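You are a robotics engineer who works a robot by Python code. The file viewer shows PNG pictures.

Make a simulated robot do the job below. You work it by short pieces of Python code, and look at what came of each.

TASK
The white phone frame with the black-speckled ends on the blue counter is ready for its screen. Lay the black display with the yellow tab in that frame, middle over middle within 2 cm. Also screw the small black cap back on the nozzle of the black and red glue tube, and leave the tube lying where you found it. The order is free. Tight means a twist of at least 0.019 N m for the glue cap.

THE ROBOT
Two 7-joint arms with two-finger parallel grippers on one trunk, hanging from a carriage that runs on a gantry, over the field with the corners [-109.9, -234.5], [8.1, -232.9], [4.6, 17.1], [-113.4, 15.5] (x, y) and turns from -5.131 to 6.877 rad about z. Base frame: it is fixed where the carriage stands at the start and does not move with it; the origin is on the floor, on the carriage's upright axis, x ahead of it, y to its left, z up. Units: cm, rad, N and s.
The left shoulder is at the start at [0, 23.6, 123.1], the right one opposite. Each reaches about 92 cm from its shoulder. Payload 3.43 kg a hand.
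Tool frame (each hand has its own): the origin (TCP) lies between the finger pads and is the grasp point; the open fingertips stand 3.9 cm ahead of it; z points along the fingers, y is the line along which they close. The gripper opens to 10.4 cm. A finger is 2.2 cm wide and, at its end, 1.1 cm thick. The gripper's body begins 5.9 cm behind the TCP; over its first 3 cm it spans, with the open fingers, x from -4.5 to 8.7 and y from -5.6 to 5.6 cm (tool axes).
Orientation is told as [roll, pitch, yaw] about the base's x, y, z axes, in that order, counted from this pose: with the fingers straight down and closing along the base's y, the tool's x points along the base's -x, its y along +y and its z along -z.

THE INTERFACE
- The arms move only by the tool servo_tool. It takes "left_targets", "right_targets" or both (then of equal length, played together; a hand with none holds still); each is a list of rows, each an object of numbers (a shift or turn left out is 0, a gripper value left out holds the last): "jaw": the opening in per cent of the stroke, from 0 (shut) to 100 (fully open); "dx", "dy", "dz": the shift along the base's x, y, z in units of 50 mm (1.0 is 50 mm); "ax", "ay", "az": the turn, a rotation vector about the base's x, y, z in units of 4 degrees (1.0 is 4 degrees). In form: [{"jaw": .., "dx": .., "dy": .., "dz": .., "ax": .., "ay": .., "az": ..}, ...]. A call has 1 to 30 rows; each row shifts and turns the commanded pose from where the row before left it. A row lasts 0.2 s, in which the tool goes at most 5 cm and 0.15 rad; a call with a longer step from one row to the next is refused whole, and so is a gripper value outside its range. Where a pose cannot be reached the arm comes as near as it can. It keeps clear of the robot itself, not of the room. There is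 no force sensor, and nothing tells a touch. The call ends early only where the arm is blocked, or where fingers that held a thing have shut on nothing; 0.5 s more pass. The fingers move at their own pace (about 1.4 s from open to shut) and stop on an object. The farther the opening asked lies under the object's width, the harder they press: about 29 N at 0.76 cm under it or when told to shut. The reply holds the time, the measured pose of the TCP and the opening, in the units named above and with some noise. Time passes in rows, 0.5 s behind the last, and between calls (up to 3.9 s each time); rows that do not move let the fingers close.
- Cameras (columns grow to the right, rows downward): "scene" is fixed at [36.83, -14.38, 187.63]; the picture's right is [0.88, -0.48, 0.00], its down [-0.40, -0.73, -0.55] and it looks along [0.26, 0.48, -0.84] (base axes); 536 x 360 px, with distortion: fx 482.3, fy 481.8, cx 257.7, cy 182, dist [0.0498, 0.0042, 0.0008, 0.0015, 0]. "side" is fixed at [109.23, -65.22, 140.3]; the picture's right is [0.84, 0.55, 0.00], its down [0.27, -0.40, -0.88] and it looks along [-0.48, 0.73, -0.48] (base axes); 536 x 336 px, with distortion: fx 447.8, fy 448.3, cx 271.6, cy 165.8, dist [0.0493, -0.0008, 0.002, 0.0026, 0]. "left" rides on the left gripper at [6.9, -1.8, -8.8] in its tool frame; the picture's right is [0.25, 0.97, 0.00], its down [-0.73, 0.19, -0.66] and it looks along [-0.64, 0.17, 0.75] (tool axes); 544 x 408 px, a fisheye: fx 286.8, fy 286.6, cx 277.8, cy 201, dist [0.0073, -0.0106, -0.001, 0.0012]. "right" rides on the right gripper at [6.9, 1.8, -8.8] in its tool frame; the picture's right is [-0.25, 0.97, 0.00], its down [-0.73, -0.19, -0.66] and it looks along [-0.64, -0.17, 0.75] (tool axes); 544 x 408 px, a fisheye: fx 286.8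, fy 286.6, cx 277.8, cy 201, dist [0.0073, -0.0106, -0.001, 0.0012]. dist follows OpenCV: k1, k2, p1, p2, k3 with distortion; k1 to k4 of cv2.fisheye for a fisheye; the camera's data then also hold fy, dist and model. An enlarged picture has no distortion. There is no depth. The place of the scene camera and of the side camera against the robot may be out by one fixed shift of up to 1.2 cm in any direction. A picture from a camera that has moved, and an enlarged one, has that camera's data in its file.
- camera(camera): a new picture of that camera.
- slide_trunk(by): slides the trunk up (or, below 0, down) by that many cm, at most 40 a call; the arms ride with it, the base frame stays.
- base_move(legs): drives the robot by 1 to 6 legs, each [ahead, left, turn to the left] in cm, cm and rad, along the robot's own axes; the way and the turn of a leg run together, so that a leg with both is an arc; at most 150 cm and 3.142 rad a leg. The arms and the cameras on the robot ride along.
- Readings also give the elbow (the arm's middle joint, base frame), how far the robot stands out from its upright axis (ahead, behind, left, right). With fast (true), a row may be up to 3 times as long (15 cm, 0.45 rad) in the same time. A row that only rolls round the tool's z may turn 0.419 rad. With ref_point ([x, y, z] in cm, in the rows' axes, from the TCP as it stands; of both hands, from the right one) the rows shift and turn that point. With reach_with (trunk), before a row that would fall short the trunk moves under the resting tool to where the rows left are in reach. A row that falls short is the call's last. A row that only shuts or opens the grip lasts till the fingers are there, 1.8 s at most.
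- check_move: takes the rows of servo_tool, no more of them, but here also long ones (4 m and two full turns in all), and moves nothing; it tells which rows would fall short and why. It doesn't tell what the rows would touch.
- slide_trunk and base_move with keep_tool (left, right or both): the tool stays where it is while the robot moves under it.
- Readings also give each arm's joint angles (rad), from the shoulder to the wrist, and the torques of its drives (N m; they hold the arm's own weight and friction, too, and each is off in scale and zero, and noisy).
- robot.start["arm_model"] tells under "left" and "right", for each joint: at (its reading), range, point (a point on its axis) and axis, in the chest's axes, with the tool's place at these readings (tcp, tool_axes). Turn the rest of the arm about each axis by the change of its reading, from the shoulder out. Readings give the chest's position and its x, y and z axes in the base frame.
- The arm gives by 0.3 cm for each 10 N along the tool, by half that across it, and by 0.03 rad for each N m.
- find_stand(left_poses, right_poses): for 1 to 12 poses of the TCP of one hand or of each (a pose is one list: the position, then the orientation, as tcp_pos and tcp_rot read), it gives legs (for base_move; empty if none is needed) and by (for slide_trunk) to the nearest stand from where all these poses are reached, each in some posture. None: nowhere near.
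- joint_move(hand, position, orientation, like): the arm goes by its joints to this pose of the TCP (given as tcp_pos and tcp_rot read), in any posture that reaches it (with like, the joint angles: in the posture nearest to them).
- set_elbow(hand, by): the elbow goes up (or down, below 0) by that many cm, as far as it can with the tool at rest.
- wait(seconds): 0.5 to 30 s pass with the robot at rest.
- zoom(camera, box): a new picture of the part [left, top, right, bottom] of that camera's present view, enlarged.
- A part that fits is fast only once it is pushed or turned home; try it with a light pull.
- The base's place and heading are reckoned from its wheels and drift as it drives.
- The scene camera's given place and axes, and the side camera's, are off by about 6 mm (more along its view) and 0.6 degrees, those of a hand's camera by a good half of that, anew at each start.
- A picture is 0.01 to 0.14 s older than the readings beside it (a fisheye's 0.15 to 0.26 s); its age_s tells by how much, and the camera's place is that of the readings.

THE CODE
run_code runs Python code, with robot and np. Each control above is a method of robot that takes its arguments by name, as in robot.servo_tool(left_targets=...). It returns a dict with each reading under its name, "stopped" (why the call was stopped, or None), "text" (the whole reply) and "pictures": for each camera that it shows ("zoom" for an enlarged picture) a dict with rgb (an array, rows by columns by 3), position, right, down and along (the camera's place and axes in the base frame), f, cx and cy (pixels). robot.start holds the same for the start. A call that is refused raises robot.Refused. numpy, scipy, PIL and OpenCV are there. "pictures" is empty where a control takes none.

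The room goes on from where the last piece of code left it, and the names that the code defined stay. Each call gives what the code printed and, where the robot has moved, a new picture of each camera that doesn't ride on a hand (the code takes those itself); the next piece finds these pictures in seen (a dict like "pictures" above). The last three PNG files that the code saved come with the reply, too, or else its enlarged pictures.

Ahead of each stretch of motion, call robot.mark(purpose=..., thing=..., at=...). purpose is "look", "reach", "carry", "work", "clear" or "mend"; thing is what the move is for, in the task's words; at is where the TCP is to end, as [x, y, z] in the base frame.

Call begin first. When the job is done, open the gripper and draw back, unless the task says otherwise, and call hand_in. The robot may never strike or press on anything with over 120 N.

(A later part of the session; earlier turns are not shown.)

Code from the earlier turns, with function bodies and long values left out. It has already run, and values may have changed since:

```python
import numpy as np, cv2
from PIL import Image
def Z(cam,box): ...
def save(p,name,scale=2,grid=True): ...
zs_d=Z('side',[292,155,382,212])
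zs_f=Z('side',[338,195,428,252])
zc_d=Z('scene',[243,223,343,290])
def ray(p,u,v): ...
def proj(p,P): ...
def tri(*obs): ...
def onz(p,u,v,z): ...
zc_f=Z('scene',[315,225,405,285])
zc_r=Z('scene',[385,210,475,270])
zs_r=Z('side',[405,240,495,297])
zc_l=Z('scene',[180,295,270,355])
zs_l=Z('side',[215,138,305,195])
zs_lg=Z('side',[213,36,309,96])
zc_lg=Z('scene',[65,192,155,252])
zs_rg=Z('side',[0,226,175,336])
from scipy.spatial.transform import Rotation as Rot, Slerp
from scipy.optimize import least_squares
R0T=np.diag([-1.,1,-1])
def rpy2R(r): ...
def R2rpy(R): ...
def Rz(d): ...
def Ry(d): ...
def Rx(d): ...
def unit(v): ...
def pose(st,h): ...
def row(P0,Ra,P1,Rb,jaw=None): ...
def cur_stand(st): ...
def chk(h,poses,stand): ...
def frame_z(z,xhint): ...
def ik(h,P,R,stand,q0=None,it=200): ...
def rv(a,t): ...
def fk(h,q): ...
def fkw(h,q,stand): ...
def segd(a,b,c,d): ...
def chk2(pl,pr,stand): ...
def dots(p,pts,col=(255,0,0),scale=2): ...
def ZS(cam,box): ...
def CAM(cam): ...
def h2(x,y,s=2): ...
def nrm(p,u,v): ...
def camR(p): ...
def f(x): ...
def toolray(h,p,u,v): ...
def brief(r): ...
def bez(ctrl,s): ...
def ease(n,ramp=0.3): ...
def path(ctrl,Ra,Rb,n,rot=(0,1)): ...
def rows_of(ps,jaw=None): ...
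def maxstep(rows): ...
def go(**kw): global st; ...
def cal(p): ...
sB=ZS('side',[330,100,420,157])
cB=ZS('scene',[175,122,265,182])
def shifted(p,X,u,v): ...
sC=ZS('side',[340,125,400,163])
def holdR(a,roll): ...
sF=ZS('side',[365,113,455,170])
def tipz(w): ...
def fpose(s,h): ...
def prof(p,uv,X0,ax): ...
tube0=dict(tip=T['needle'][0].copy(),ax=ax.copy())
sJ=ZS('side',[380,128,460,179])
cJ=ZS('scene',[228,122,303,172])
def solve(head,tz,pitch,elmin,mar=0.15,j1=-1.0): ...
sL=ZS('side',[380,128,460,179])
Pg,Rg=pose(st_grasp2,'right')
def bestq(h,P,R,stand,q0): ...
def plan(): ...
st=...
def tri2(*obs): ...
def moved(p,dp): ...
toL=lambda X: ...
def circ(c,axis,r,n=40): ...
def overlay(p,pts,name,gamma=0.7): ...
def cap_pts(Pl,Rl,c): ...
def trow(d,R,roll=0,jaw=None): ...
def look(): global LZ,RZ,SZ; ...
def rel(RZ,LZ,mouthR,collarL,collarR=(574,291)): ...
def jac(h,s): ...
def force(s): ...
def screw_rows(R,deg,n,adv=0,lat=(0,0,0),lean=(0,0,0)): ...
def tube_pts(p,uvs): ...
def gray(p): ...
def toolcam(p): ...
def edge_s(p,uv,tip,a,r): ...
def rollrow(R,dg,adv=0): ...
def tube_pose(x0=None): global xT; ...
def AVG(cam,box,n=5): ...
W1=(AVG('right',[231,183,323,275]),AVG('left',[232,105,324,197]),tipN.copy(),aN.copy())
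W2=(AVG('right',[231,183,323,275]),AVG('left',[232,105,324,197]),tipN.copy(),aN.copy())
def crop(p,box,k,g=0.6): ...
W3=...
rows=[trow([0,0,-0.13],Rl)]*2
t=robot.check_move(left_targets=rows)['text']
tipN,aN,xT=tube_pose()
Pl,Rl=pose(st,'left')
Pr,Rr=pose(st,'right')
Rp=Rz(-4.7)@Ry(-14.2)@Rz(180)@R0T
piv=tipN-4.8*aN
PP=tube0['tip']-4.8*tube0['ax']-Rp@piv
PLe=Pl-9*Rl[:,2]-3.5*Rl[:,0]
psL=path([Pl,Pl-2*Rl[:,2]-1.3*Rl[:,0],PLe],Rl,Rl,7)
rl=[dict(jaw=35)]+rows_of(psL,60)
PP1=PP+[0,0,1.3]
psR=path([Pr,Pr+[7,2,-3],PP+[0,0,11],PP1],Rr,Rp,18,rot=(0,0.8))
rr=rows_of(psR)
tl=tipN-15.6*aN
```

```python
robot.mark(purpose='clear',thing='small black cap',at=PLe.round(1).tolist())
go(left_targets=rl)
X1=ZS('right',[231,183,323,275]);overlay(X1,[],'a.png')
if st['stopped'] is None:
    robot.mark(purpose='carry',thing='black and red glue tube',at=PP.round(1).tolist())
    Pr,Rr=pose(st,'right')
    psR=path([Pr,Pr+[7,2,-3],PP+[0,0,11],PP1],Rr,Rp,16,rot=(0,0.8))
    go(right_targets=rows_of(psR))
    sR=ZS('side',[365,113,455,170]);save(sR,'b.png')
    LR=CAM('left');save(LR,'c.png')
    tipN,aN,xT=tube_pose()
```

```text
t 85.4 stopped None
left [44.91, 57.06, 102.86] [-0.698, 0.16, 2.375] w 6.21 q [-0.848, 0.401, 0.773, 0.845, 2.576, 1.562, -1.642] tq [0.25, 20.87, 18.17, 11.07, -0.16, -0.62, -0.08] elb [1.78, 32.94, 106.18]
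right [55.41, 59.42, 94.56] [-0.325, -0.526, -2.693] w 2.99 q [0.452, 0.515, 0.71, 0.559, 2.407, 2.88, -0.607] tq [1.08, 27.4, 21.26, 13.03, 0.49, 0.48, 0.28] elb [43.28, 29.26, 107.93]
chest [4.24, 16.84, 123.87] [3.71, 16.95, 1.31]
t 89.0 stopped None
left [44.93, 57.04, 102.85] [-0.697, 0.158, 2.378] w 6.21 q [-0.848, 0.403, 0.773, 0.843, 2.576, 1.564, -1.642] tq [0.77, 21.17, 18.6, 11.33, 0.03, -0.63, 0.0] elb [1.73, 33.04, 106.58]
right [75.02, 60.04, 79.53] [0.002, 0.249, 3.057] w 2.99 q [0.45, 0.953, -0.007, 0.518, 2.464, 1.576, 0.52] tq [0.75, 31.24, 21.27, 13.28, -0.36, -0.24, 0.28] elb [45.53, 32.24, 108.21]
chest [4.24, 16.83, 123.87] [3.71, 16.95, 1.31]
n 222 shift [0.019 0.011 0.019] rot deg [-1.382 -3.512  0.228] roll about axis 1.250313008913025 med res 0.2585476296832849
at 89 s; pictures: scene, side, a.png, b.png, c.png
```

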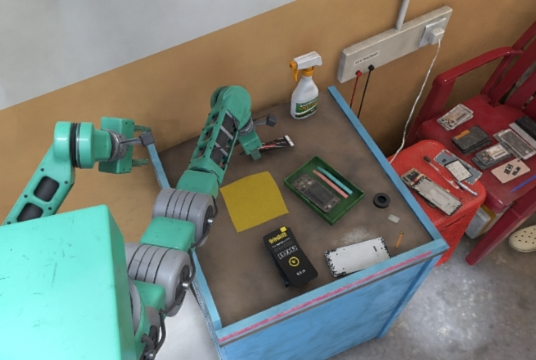

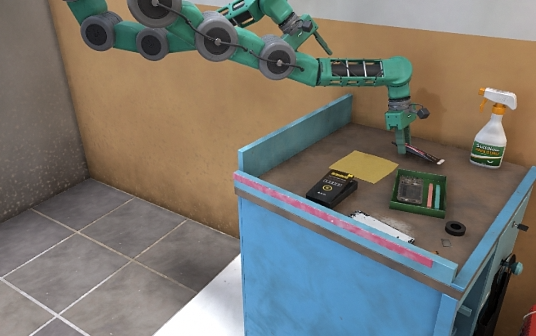

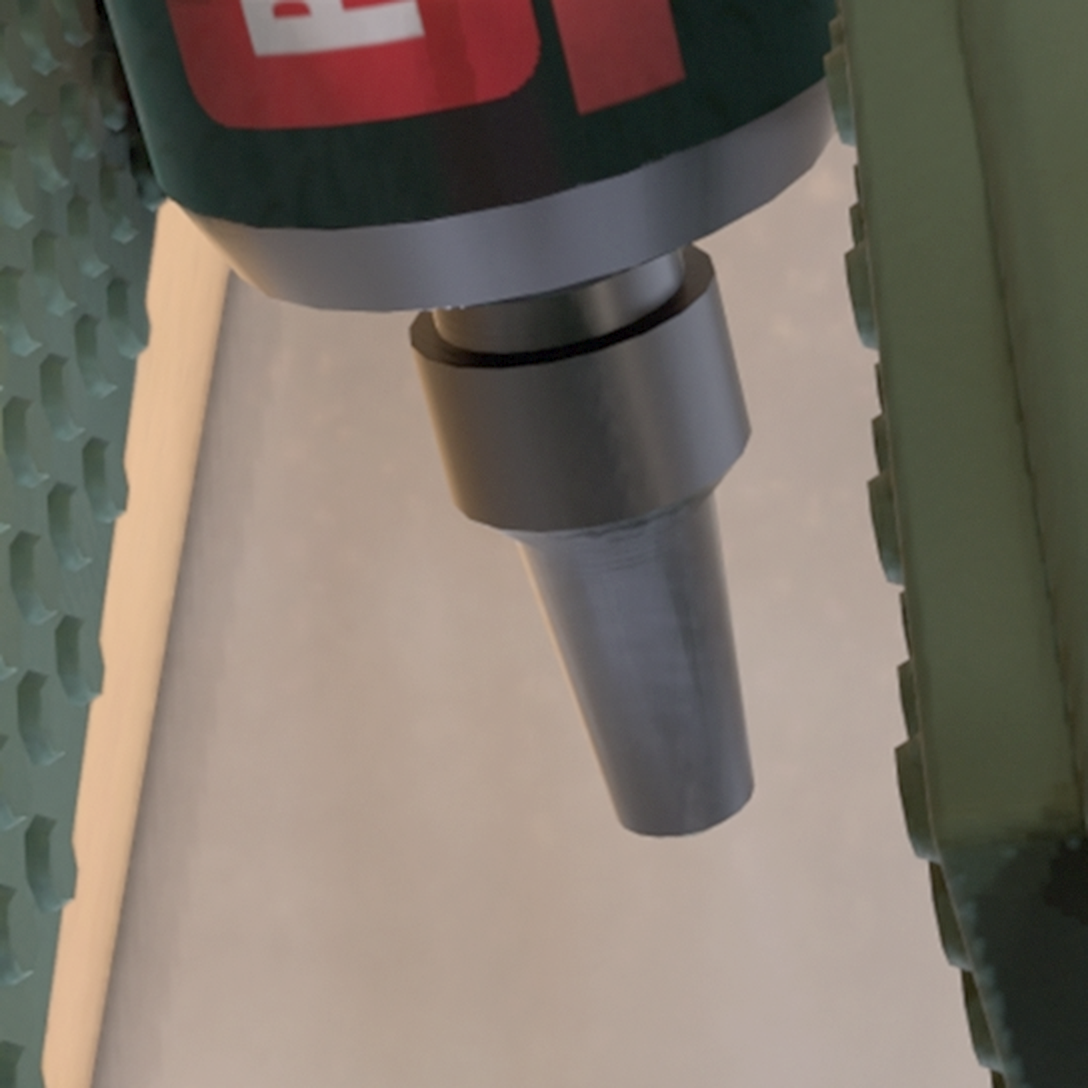

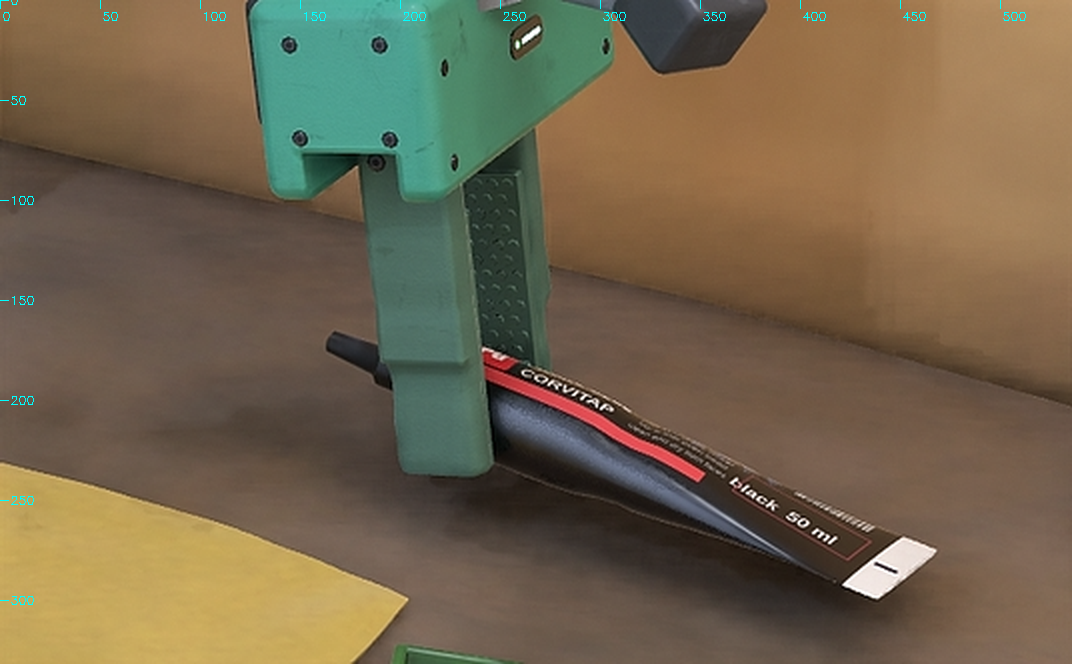

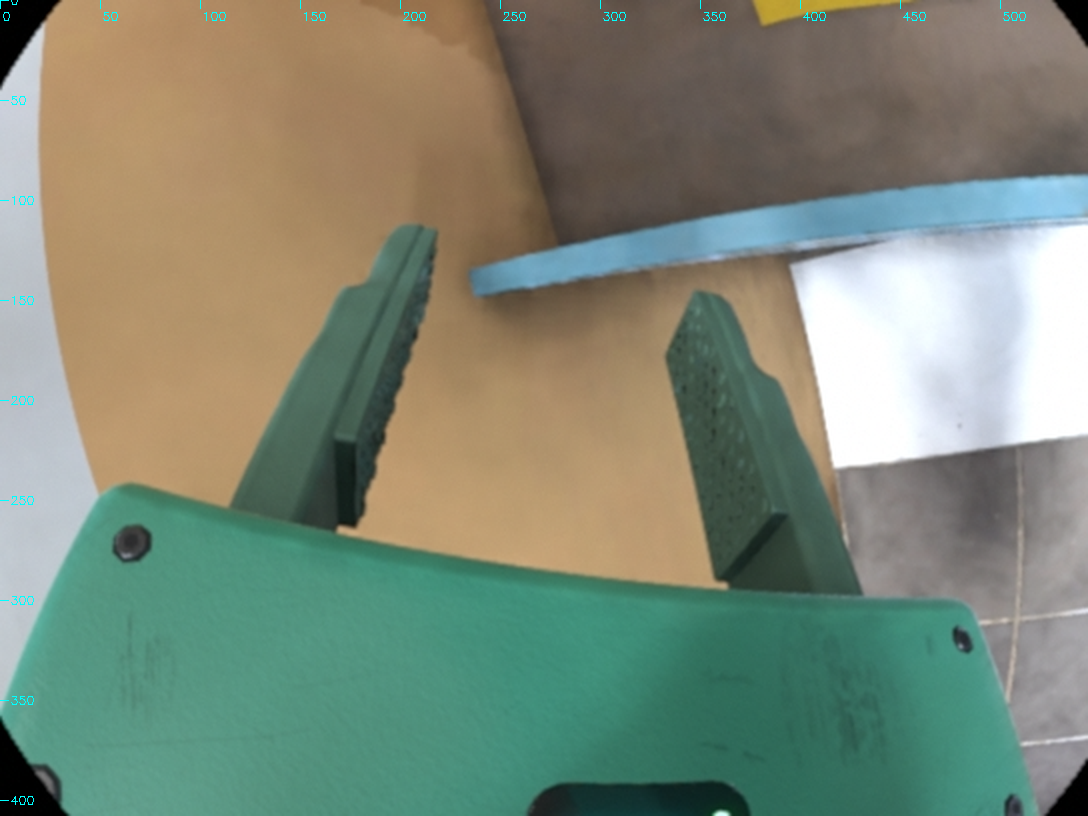

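```python
go(right_targets=[dict(dz=-0.35/5,dy=-0.05/5),dict(dz=-0.45/5,dy=-0.05/5),dict(dz=-0.3/5),dict(dz=-0.15/5)])
sS=ZS('side',[365,113,455,170]);save(sS,'a.png')
if st['stopped'] is None:
    robot.mark(purpose='clear',thing='black and red glue tube',at=[75,60,89.5])
    go(right_targets=[dict(jaw=39,dz=0.04/5),dict(dz=0.08/5),dict(dz=0.1/5)])
    if st['right_grip_width']>3.8:
        st=robot.slide_trunk(by=11);brief(st)
    sT=ZS('side',[365,113,455,170]);save(sT,'b.png')
    RT=CAM('right');save(RT,'c.png')
```

```text
t 90.2 stopped None
left [44.9, 57.02, 102.83] [-0.697, 0.158, 2.378] w 6.21 q [-0.848, 0.403, 0.773, 0.843, 2.576, 1.564, -1.642] tq [-0.09, 20.24, 18.52, 11.15, -0.12, -0.7, 0.03] elb [1.73, 33.04, 106.58]
right [74.83, 59.73, 78.24] [0.003, 0.249, 3.057] w 2.99 q [0.45, 0.979, -0.04, 0.485, 2.482, 1.524, 0.548] tq [1.87, 30.64, 21.4, 13.69, -0.34, -0.18, 0.18] elb [45.49, 32.21, 108.47]
chest [4.23, 16.82, 123.87] [3.71, 16.95, 1.31]
t 91.4 stopped None
left [44.95, 57.02, 102.84] [-0.697, 0.158, 2.378] w 6.21 q [-0.848, 0.403, 0.773, 0.843, 2.576, 1.564, -1.642] tq [0.4, 20.86, 18.48, 10.99, -0.1, -0.65, -0.04] elb [1.71, 32.82, 106.14]
right [74.98, 59.85, 78.5] [0.003, 0.249, 3.059] w 4.01 q [0.452, 0.972, -0.035, 0.492, 2.478, 1.534, 0.543] tq [1.28, 30.08, 20.81, 13.13, -0.3, -0.09, 0.2] elb [45.6, 32.4, 108.48]
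chest [4.26, 16.82, 123.87] [3.72, 16.96, 1.31]
t 93.3 stopped None
left [44.89, 56.92, 113.91] [-0.697, 0.158, 2.378] w 6.21 q [-0.848, 0.394, 0.812, 0.808, 2.576, 1.56, -1.641] tq [0.21, 21.17, 18.56, 11.04, -0.11, -0.56, -0.12] elb [2.0, 32.87, 117.28]
right [74.94, 59.76, 89.41] [0.002, 0.249, 3.059] w 4.01 q [0.452, 0.951, -0.005, 0.501, 2.471, 1.555, 0.531] tq [1.5, 30.57, 21.36, 13.37, -0.46, -0.08, 0.2] elb [45.43, 32.12, 118.56]
chest [4.2, 16.68, 134.42] [3.71, 16.95, 1.31]
at 93 s; pictures: scene, side, a.png, b.png, c.png
```

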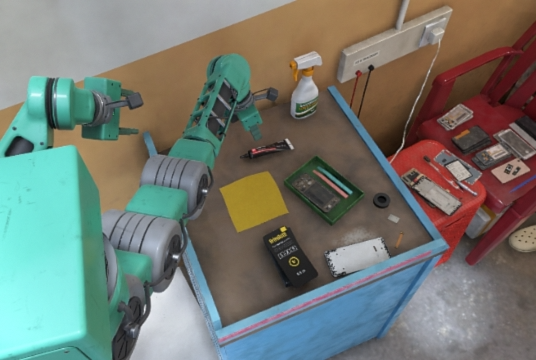

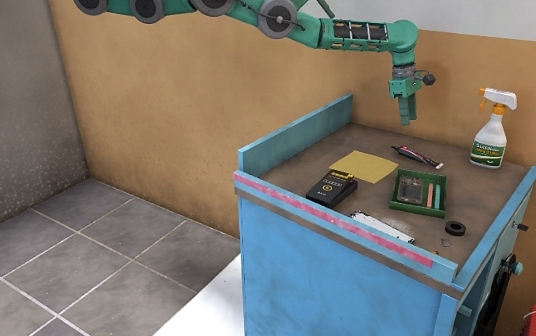

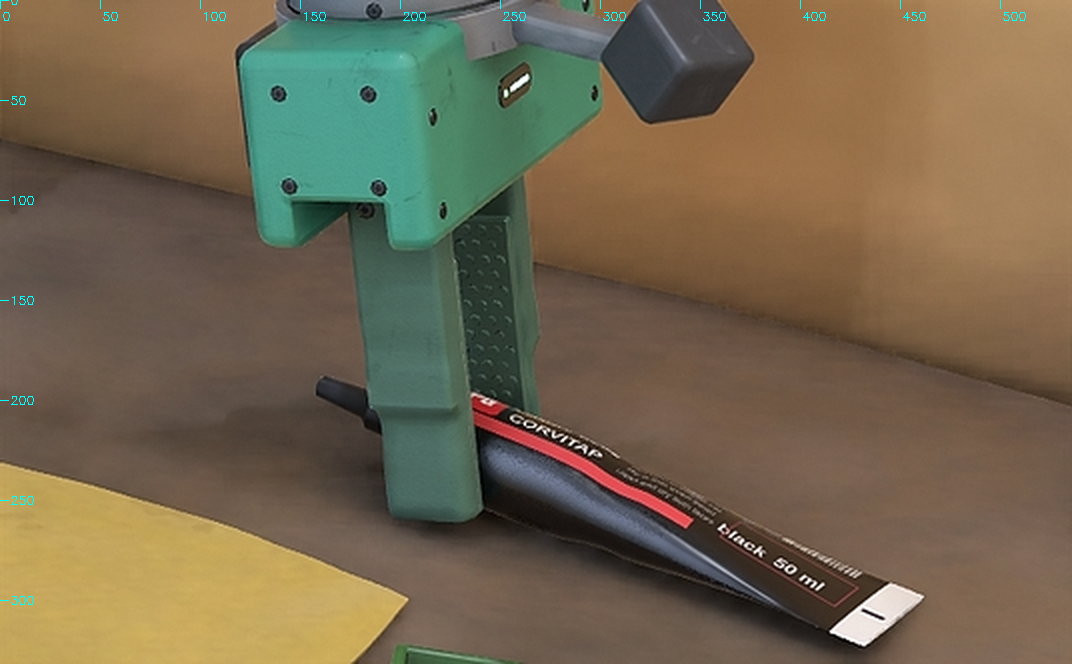

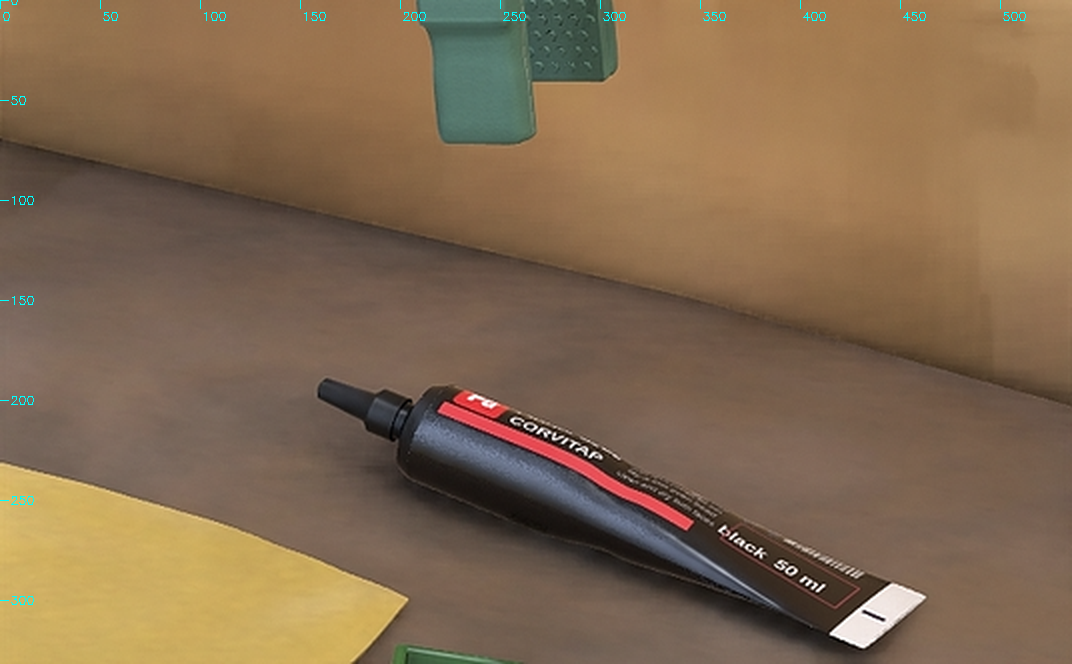

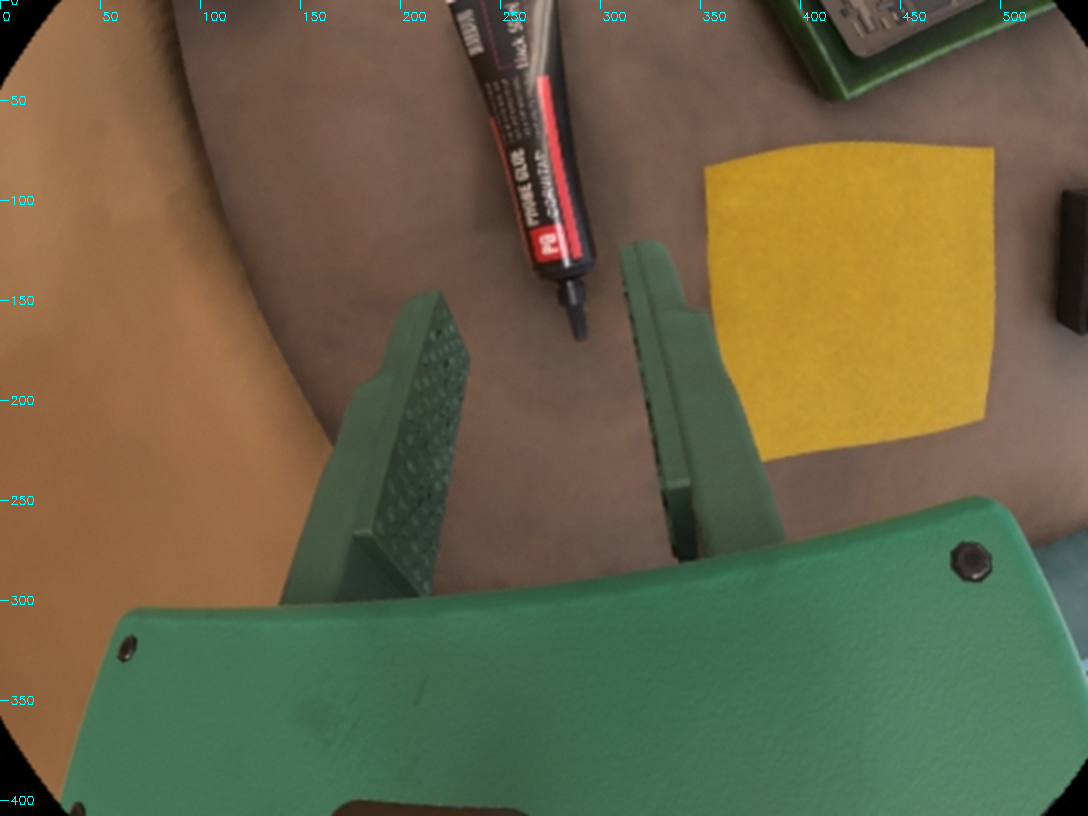

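```python
def tp(s,h,X): P,R=pose(s,h);return P+R@np.array(X)
s0=robot.start
known=[(zs_lg,(702,506),tp(s0,'left',[-1.055,5.2,3.9])),(zs_lg,(641,494),tp(s0,'left',[1.055,5.2,3.9])),(zs_rg,(791,368),tp(s0,'right',[-1.055,5.2,3.9])),(zs_rg,(734,333),tp(s0,'right',[1.055,5.2,3.9])),
 (sB,(545,208),tp(sB['st'],'left',[-1.055,1.74,2.65])),(sC,(598,310),tp(sC['st'],'left',[-1.055,1.14,2.42])),(sF,(616,76.5),tp(sF['st'],'right',[0,-2.75,3.0])),(sL,(479,239),tp(sL['st'],'right',[1.055,-2.31,2.83])),
 (cB,(421,339),tp(cB['st'],'left',[1.055,1.74,2.65])),(cB,(520,595),[63.97,60.0,75.46]),(sB,(464,539.5),[63.97,60.0,75.46]),(cJ,(570,701),[76.24,53.27,75.5]),(sJ,(264,474),[76.24,53.27,75.5])]
pairs={'s1':(zs_lg,(402,87),zc_lg,(367,267)),'s2':(zs_lg,(480,192),zc_lg,(550,278)),'QC':(zs_d,(426,382),zc_d,(546,412)),'tab':(zs_d,(693,238),zc_d,(431,66)),'1':(zs_d,(410,302),zc_d,(413,343)),'3':(zs_d,(556,345),zc_d,(541,275)),'6.5':(zs_d,(338,450),zc_d,(609,546)),
 'h1':(zs_f,(324,263),zc_f,(263,348)),'h2':(zs_f,(432,293),zc_f,(348,292)),'h3':(zs_f,(840,498),zc_f,(760,175)),'rimR':(zs_r,(629,283),zc_r,(668,329)),'rimL':(zs_l,(343,392),zc_l,(502,395)),'pink':(zs_r,(346,238),zc_r,(556,480)),'flex':(zs_r,(396,148),zc_r,(213,273)),
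 'tA':(sJ,(851,469),cJ,(848,227)),'tB':(sJ,(744,516),cJ,(901,381)),'nd':(sJ,(243,195),cJ,(128,380)),'rimfoot':(zs_r,(545,532),zc_r,(668,492)),'lrim':(zs_l,(332,162),zc_l,(472,287))}
def adj(p,x):
    k=0 if p['position'][2]>170 else 6;q=dict(p);q['position']=p['position']+x[k:k+3];W=Rot.from_rotvec(x[k+3:k+6]).as_matrix()@camR(p);q['right'],q['down'],q['along']=W.T;return q
def fb(x):
    r=[];Z_={}
    for p,uv,X in known:
        o,d=ray(adj(p,x),*h2(*uv));v=np.array(X)-o;r+=list((v-d*(v@d))/0.12)
    for k,(a,ua,b,ub) in pairs.items():
        o1,d1=ray(adj(a,x),*h2(*ua));o2,d2=ray(adj(b,x),*h2(*ub));r.append((o1-o2)@unit(np.cross(d1,d2))/0.07);Z_[k]=tri2((adj(a,x),*h2(*ua)),(adj(b,x),*h2(*ub)))[0][2]
    r.append((Z_['rimR']-Z_['rimL'])/0.08)
    return np.r_[r,x[0:3]/1.0,x[6:9]/1.0,x[3:6]/0.01,x[9:12]/0.01]
sol=least_squares(fb,np.zeros(12),loss='soft_l1');XB=sol.x;print(XB,np.abs(sol.fun).max())
PT={k:tri2((adj(a,XB),*h2(*ua)),(adj(b,XB),*h2(*ub))) for k,(a,ua,b,ub) in pairs.items()}
for k,v in PT.items():print(k,v)
zd=np.mean([PT[k][0][2] for k in('QC','tab','1','3','6.5')]);zf=np.mean([PT[k][0][2] for k in('h1','h2','h3')])
for uv in [(228,138),(425,36),(467,48),(797,525),(217,175),(535,670),(590,684),(785,577)]:
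    print('disp',onz(adj(zc_d,XB),*h2(*uv),zd))
for uv in [(135,308),(765,143),(813,160),(916,380),(118,345),(219,585),(262,605),(560,519)]:
    print('frame',onz(adj(zc_f,XB),*h2(*uv),zf+0.1))
sd=ZS('side',[318,165,368,197]);overlay(sd,[],'a.png',0.5)
RU=ZS('right',[450,80,544,174]);overlay(RU,[],'b.png',0.5)
sf=ZS('side',[345,203,395,235]);overlay(sf,[],'c.png',0.8)
```

```text
[-0.613  0.286 -0.124  0.01   0.002 -0.009  0.217  0.232 -0.189 -0.003  0.003  0.001] 1.8826250393096173
s1 (array([ 31.254,  41.225, 107.755]), 0.012)
s2 (array([ 33.676,  41.238, 105.326]), 0.001)
QC (array([67.119, 24.759, 79.154]), 0.0)
tab (array([69.399, 33.681, 79.186]), 0.021)
1 (array([65.292, 27.651, 79.194]), 0.066)
3 (array([68.821, 27.752, 79.143]), 0.004)
6.5 (array([66.71 , 21.359, 79.037]), 0.037)
h1 (array([78.58 , 22.448, 75.751]), 0.008)
h2 (array([80.894, 22.641, 75.773]), 0.002)
h3 (array([90.231, 20.584, 75.768]), 0.004)
rimR (array([101.932,  12.418,  79.756]), 0.009)
rimL (array([44.659, 18.769, 79.782]), 0.04)
pink (array([97.577, 10.853, 79.826]), 0.007)
flex (array([96.782, 19.354, 75.526]), 0.001)
tA (array([87.287, 60.951, 75.509]), 0.002)
tB (array([85.995, 56.742, 75.858]), 0.003)
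nd (array([71.799, 63.52 , 77.281]), 0.004)
rimfoot (array([101.829,  10.426,  75.625]), 0.023)
lrim (array([44.564, 18.9  , 85.745]), 0.008)
disp [64.25 34.38 79.14]
disp [69.68 34.45 79.14]
disp [70.39 33.68 79.14]
disp [70.6  19.66 79.14]
disp [63.55 33.66 79.14]
disp [63.68 19.61 79.14]
disp [64.57 18.74 79.14]
disp [69.69 18.75 79.14]
frame [76.7  24.52 75.86]
frame [90.75 21.12 75.86]
frame [91.4  20.29 75.86]
frame [90.13 15.07 75.86]
frame [75.91 23.98 75.86]
frame [74.72 18.42 75.86]
frame [75.25 17.62 75.86]
frame [81.73 16.17 75.86]
at 93 s; pictures: a.png, b.png, c.png
```

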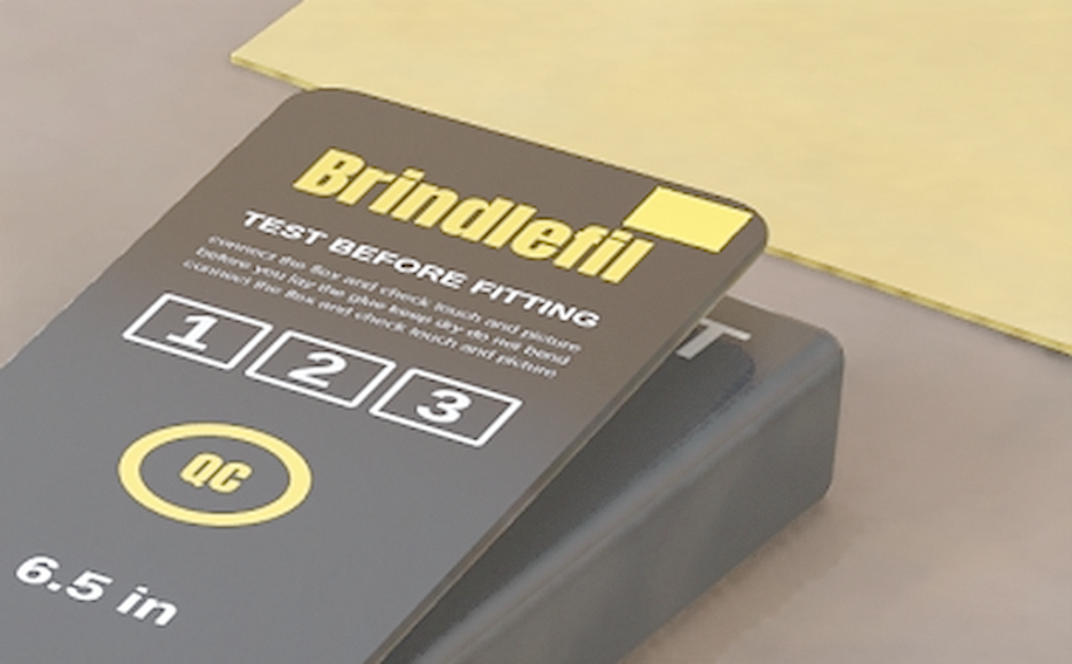

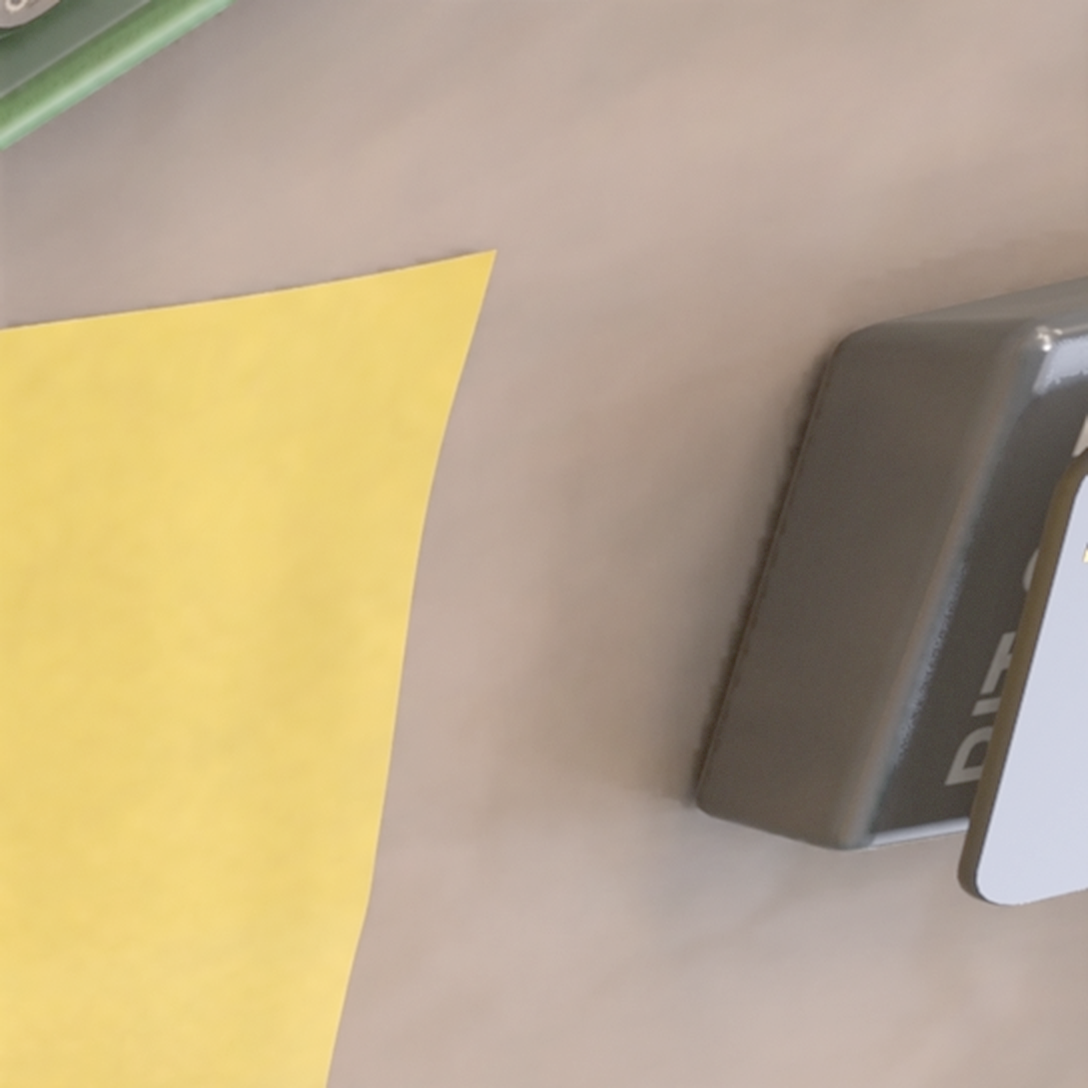

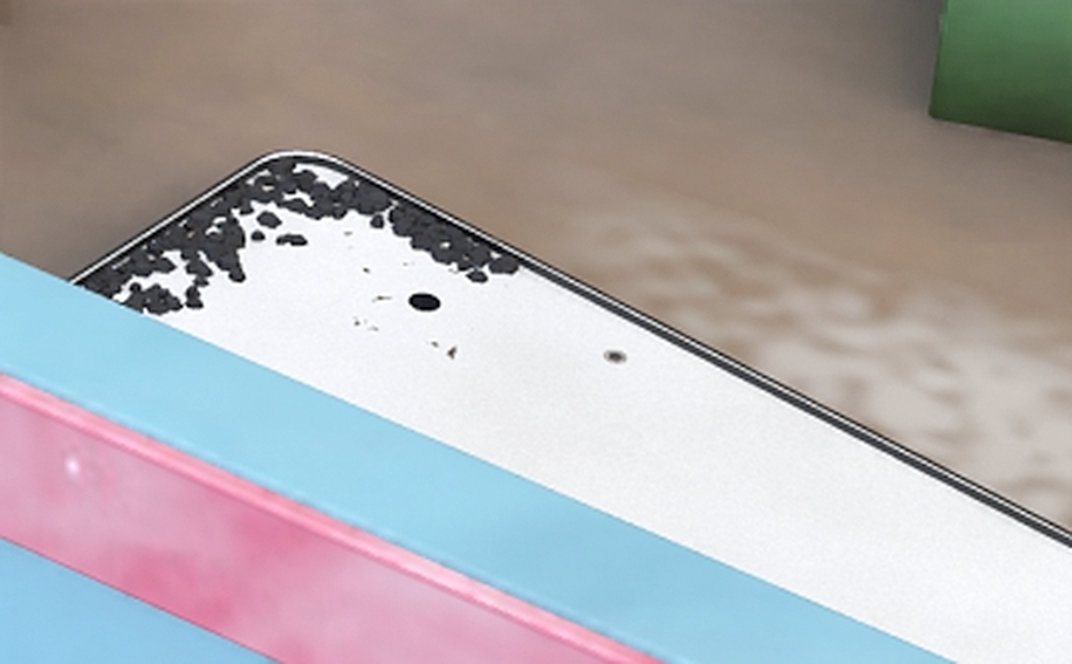

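```python
Dc=np.array([67.05,26.58,79.15]);Rd=Rz(90.7)@R0T
PD=Dc-5.5*Rd[:,0]+[0,0,tipz(6.85)-0.5]
Fc=np.array([82.9,19.4,75.77]);Rf=Rz(166.7)@R0T;PF=Fc-5.5*Rf[:,0]+[0,0,0.25+tipz(6.85)]
Pr,Rr=pose(st,'right');PDh=PD+[0,0,4.5]
ps=path([Pr,[70,42,91],PD+[0,0,9],PDh],Pr is None or Rr,Rd,16)
rr=rows_of(ps,80)
t=robot.check_move(right_targets=rr+[row(PDh,Rd,PD,Rd),row(PD,Rd,PDh,Rd),row(PDh,Rd,PF+[0,0,7],Rf),row(PF+[0,0,7],Rf,PF,Rf)])['text'];print(PD,PF,maxstep(rr),t)
if t.startswith('every'):
    robot.mark(purpose='reach',thing='black display with the yellow tab',at=PD.round(1).tolist())
    go(right_targets=rr)
    RV=CAM('right');save(RV,'a.png')
    RVz=ZS('right',[160,0,400,240]);overlay(RVz,[],'b.png')
    sV=ZS('side',[300,140,390,197]);overlay(sV,[],'c.png')
```

```text
[66.983 32.08  81.918] [77.548 20.665 79.288] (np.float64(2.4317605859411158), np.float64(0.1190299881130123)) every row is in reach
t 97.0 stopped None
left [45.04, 56.97, 113.87] [-0.697, 0.158, 2.378] w 6.21 q [-0.848, 0.394, 0.813, 0.808, 2.576, 1.562, -1.641] tq [-0.43, 20.05, 18.52, 11.16, -0.01, -0.71, -0.03] elb [2.0, 32.87, 117.28]
right [66.89, 32.09, 86.35] [-0.003, 0.003, 1.585] w 8.25 q [0.819, -0.051, 0.353, 1.471, 2.353, 2.215, 1.265] tq [0.88, 17.1, 16.39, 13.22, -0.27, 0.08, 0.15] elb [33.71, 14.4, 104.11]
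chest [4.21, 16.69, 134.43] [3.71, 16.95, 1.31]
at 97 s; pictures: scene, side, a.png, b.png, c.png
```

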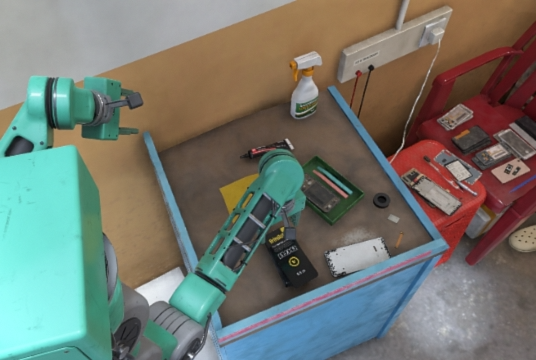

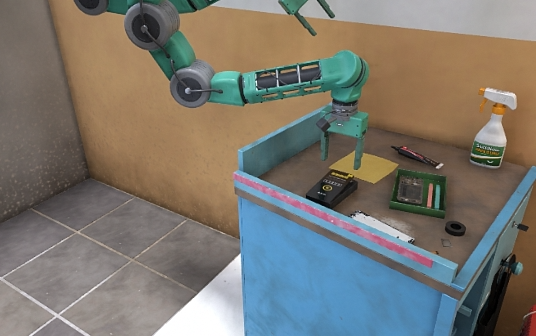

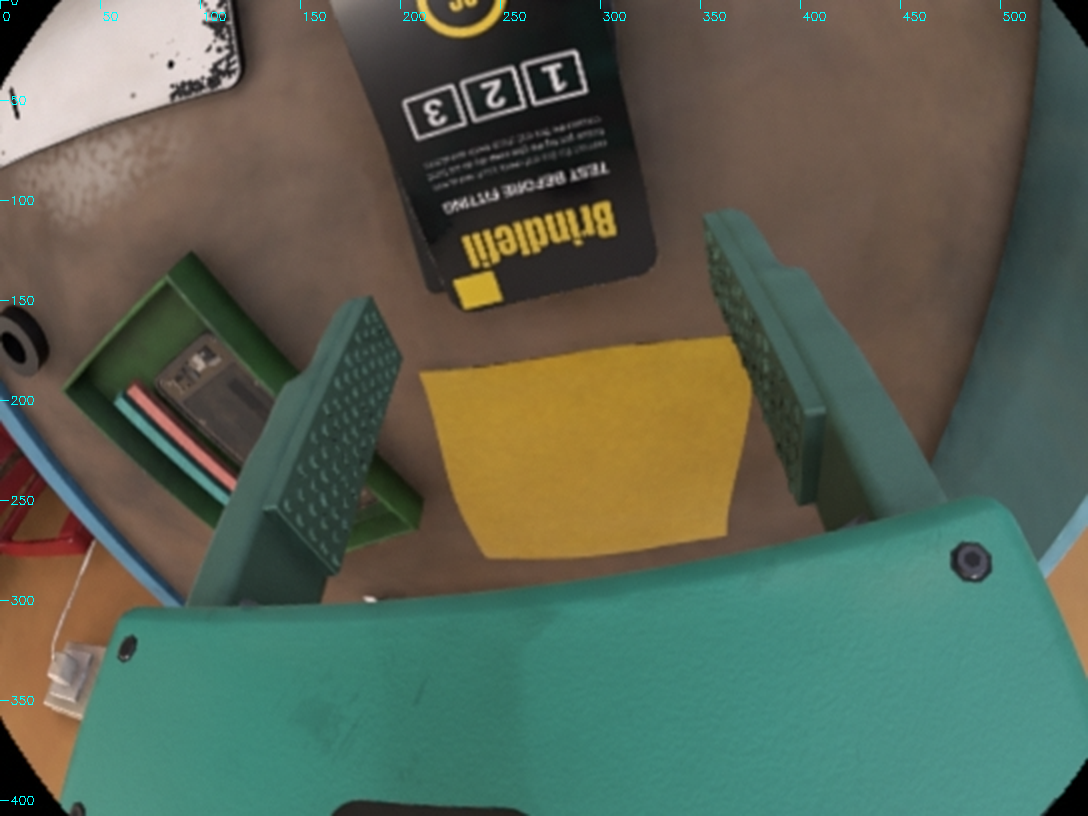

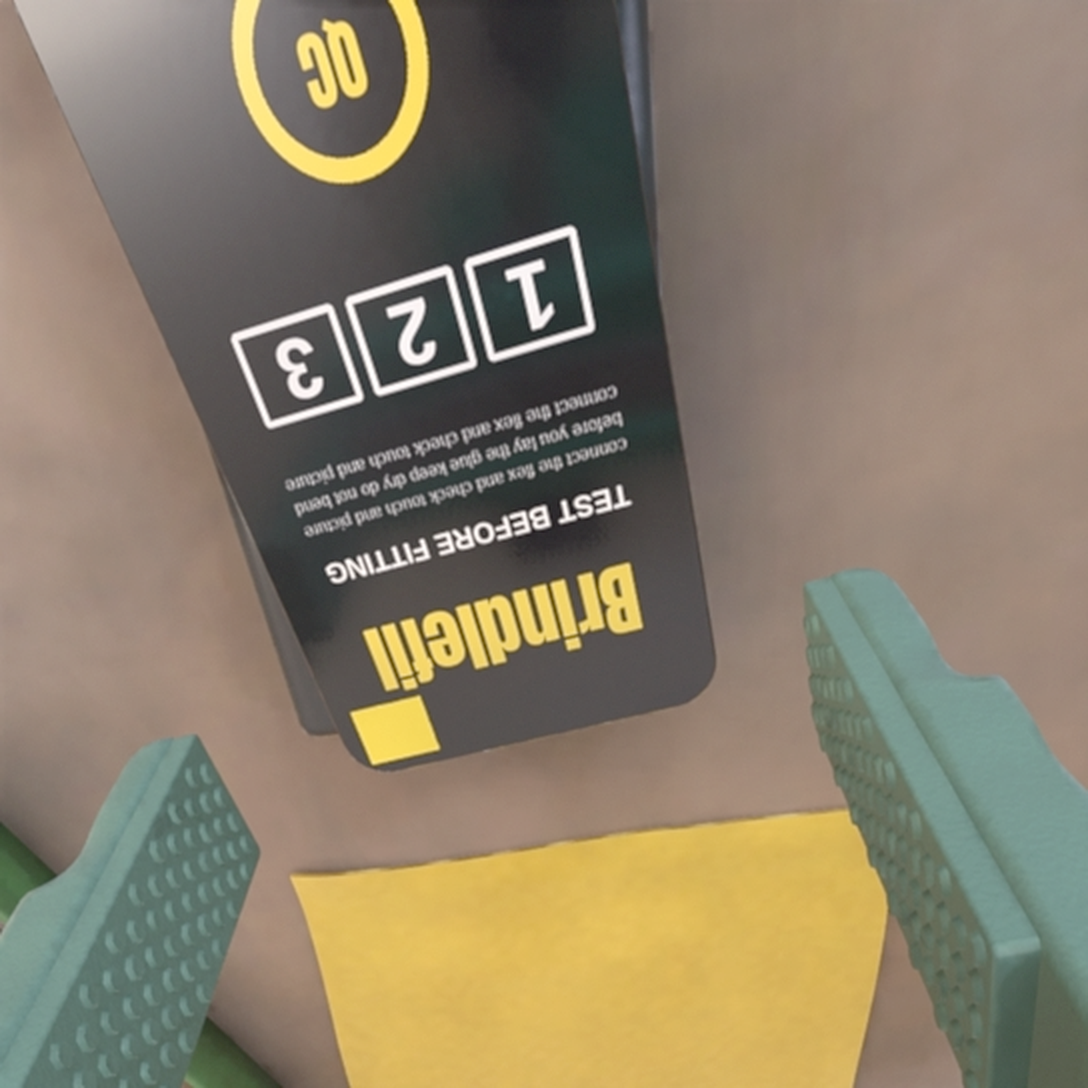

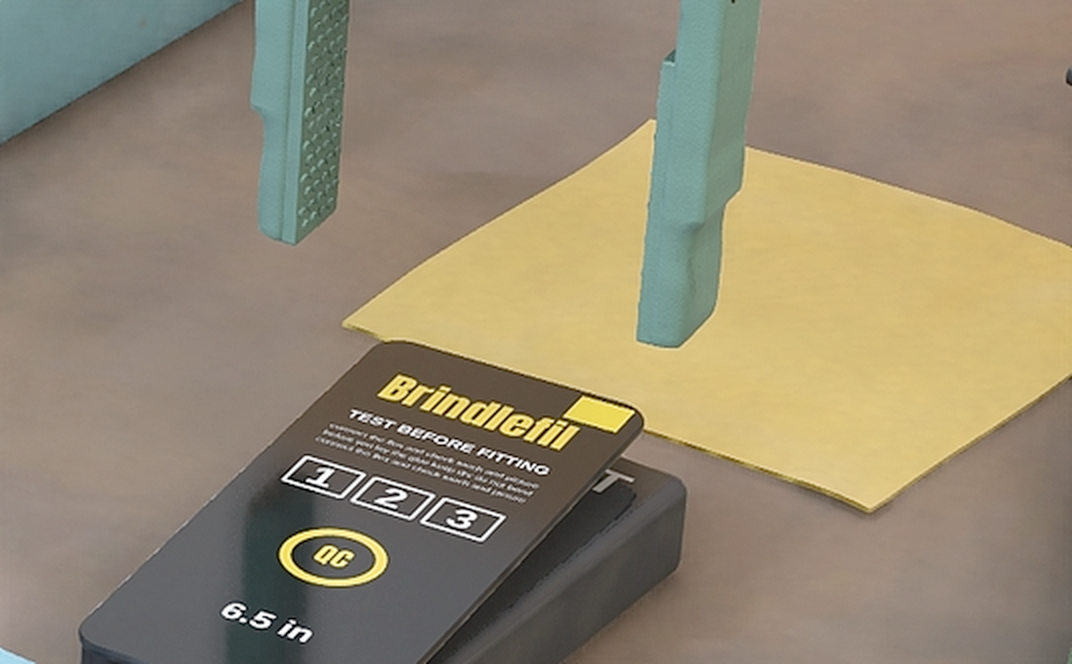

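```python
P,R=pose(st,'right');A=cal(RVz)
for uv in [(195,734),(805,583)]:
    c,d=toolray('right',RVz,*h2(*uv));print('tip',c+d*(1.055-c[0])/d[0])
sVa=adj(sV,XB)
sVc=shifted(sVa,P+R@np.array([1.055,0,3.52]),*h2((296+636)/2,(246+340)/2))
for nm,a_,b_ in (('QC',(332,55),(333,557)),('tab1',(350,712),(619,434)),('tab2',(439,749),(579,397)),('b1',(573,226),(281,481)),('b3',(231,337),(485,543))):
    X,e=tri2((A,*h2(*a_)),(sVc,*h2(*b_)));print(nm,X,R.T@(X-P),e)
for uv in [(15,0),(100,195),(172,357),(345,745),(400,768),(550,735),(680,704),(716,660),(690,485),(662,300),(617,10)]:
    print(uv,R.T@(onz(A,*h2(*uv),79.15)-P))
RVf=ZS('right',[20,0,150,100]);overlay(RVf,[],'a.png',1)
```

```text
tip [ 1.055 -4.171  3.52 ]
tip [1.055 4.182 3.525]
shift px 2.0783106016904185 -0.03360107031093662
QC [67.115 24.699 79.167] [ 7.372 -0.099  7.205] 0.071
tab1 [70.092 33.043 79.156] [-0.929 -3.193  7.2  ] 0.007
tab2 [68.698 34.019 79.265] [-1.924 -1.814  7.084] 0.08
b1 [64.64  27.027 79.136] [5.009 2.343 7.222] 0.105
b3 [69.605 27.148 79.112] [ 4.958 -2.622  7.261] 0.049
(15, 0) [ 8.73  -3.564  7.237]
(100, 195) [ 6.83  -3.581  7.231]
(172, 357) [ 4.92  -3.569  7.226]
(345, 745) [-1.541 -3.54   7.206]
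(400, 768) [-2.253 -2.73   7.201]
(550, 735) [-2.283  0.119  7.193]
(680, 704) [-2.267  2.49   7.186]
(716, 660) [-1.597  3.22   7.186]
(690, 485) [1.353 3.231 7.194]
(662, 300) [3.843 3.237 7.202]
(617, 10) [6.864 3.22  7.211]
at 97 s; pictures: a.png
```

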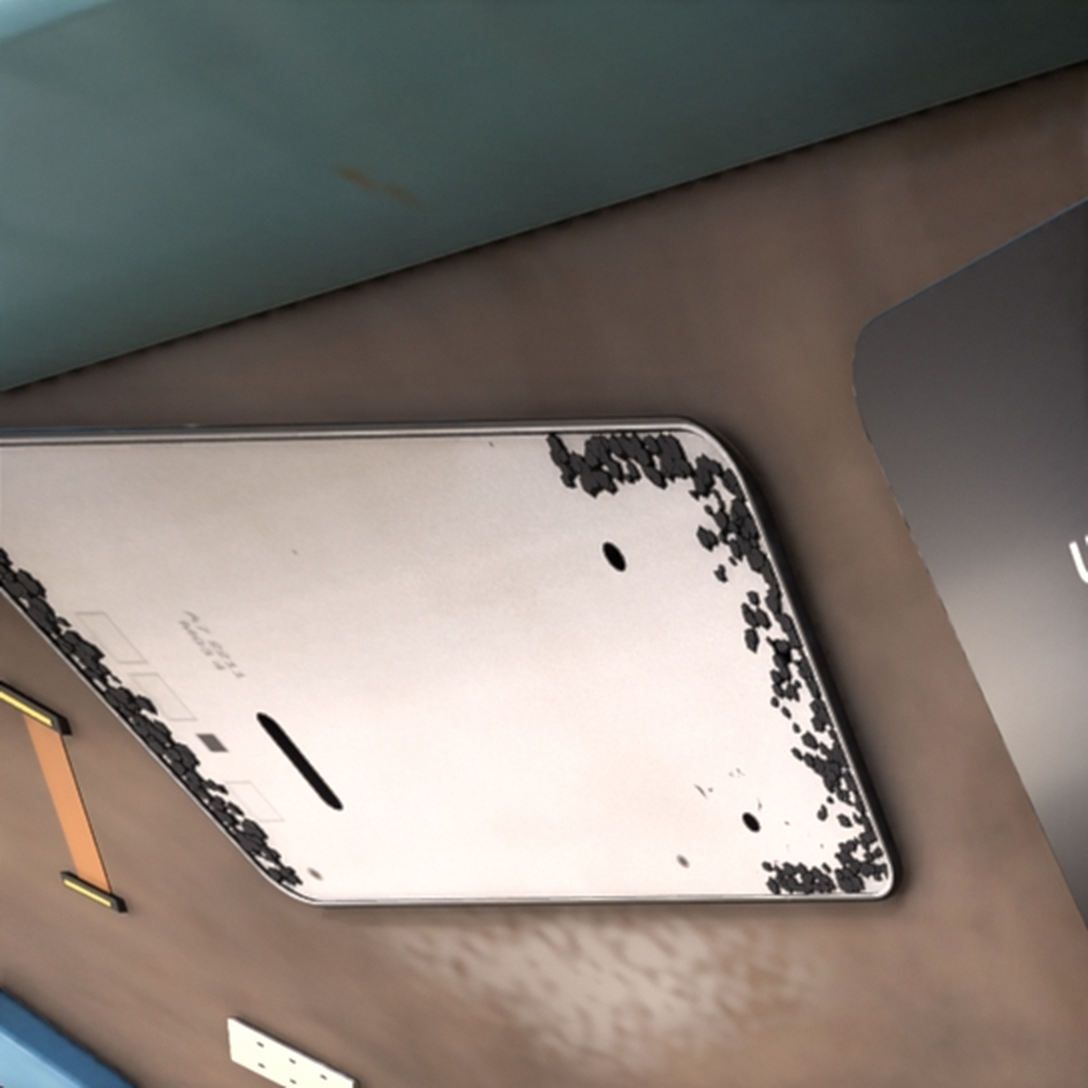

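```python
bx=tri2((A,*h2(306,730)),(sVc,*h2(683,480)));print('box corner',bx)
if bx[0][2]<78.25:
    d=R@np.array([0,-0.17,4.46])
    ps=path([P,P+R@np.array([0,-0.17,2]),P+d],R,R,6)
    go(right_targets=rows_of(ps,74))
    RW=ZS('right',[140,0,420,280]);overlay(RW,[],'a.png')
    sW=ZS('side',[318,160,368,192]);overlay(sW,[],'b.png')
```

```text
box corner (array([71.451, 33.774, 77.993]), 0.007)
t 98.6 stopped None
left [45.03, 56.97, 113.87] [-0.697, 0.158, 2.378] w 6.21 q [-0.848, 0.394, 0.813, 0.808, 2.576, 1.562, -1.641] tq [-0.02, 20.79, 18.41, 11.45, -0.04, -0.59, -0.02] elb [2.0, 32.87, 117.28]
right [67.08, 32.0, 81.92] [-0.003, 0.003, 1.585] w 7.7 q [0.822, -0.019, 0.276, 1.407, 2.45, 2.044, 1.36] tq [1.59, 17.11, 16.23, 13.81, -0.05, -0.04, 0.26] elb [33.66, 14.56, 103.63]
chest [4.21, 16.68, 134.43] [3.71, 16.95, 1.31]
at 99 s; pictures: scene, side, a.png, b.png
```

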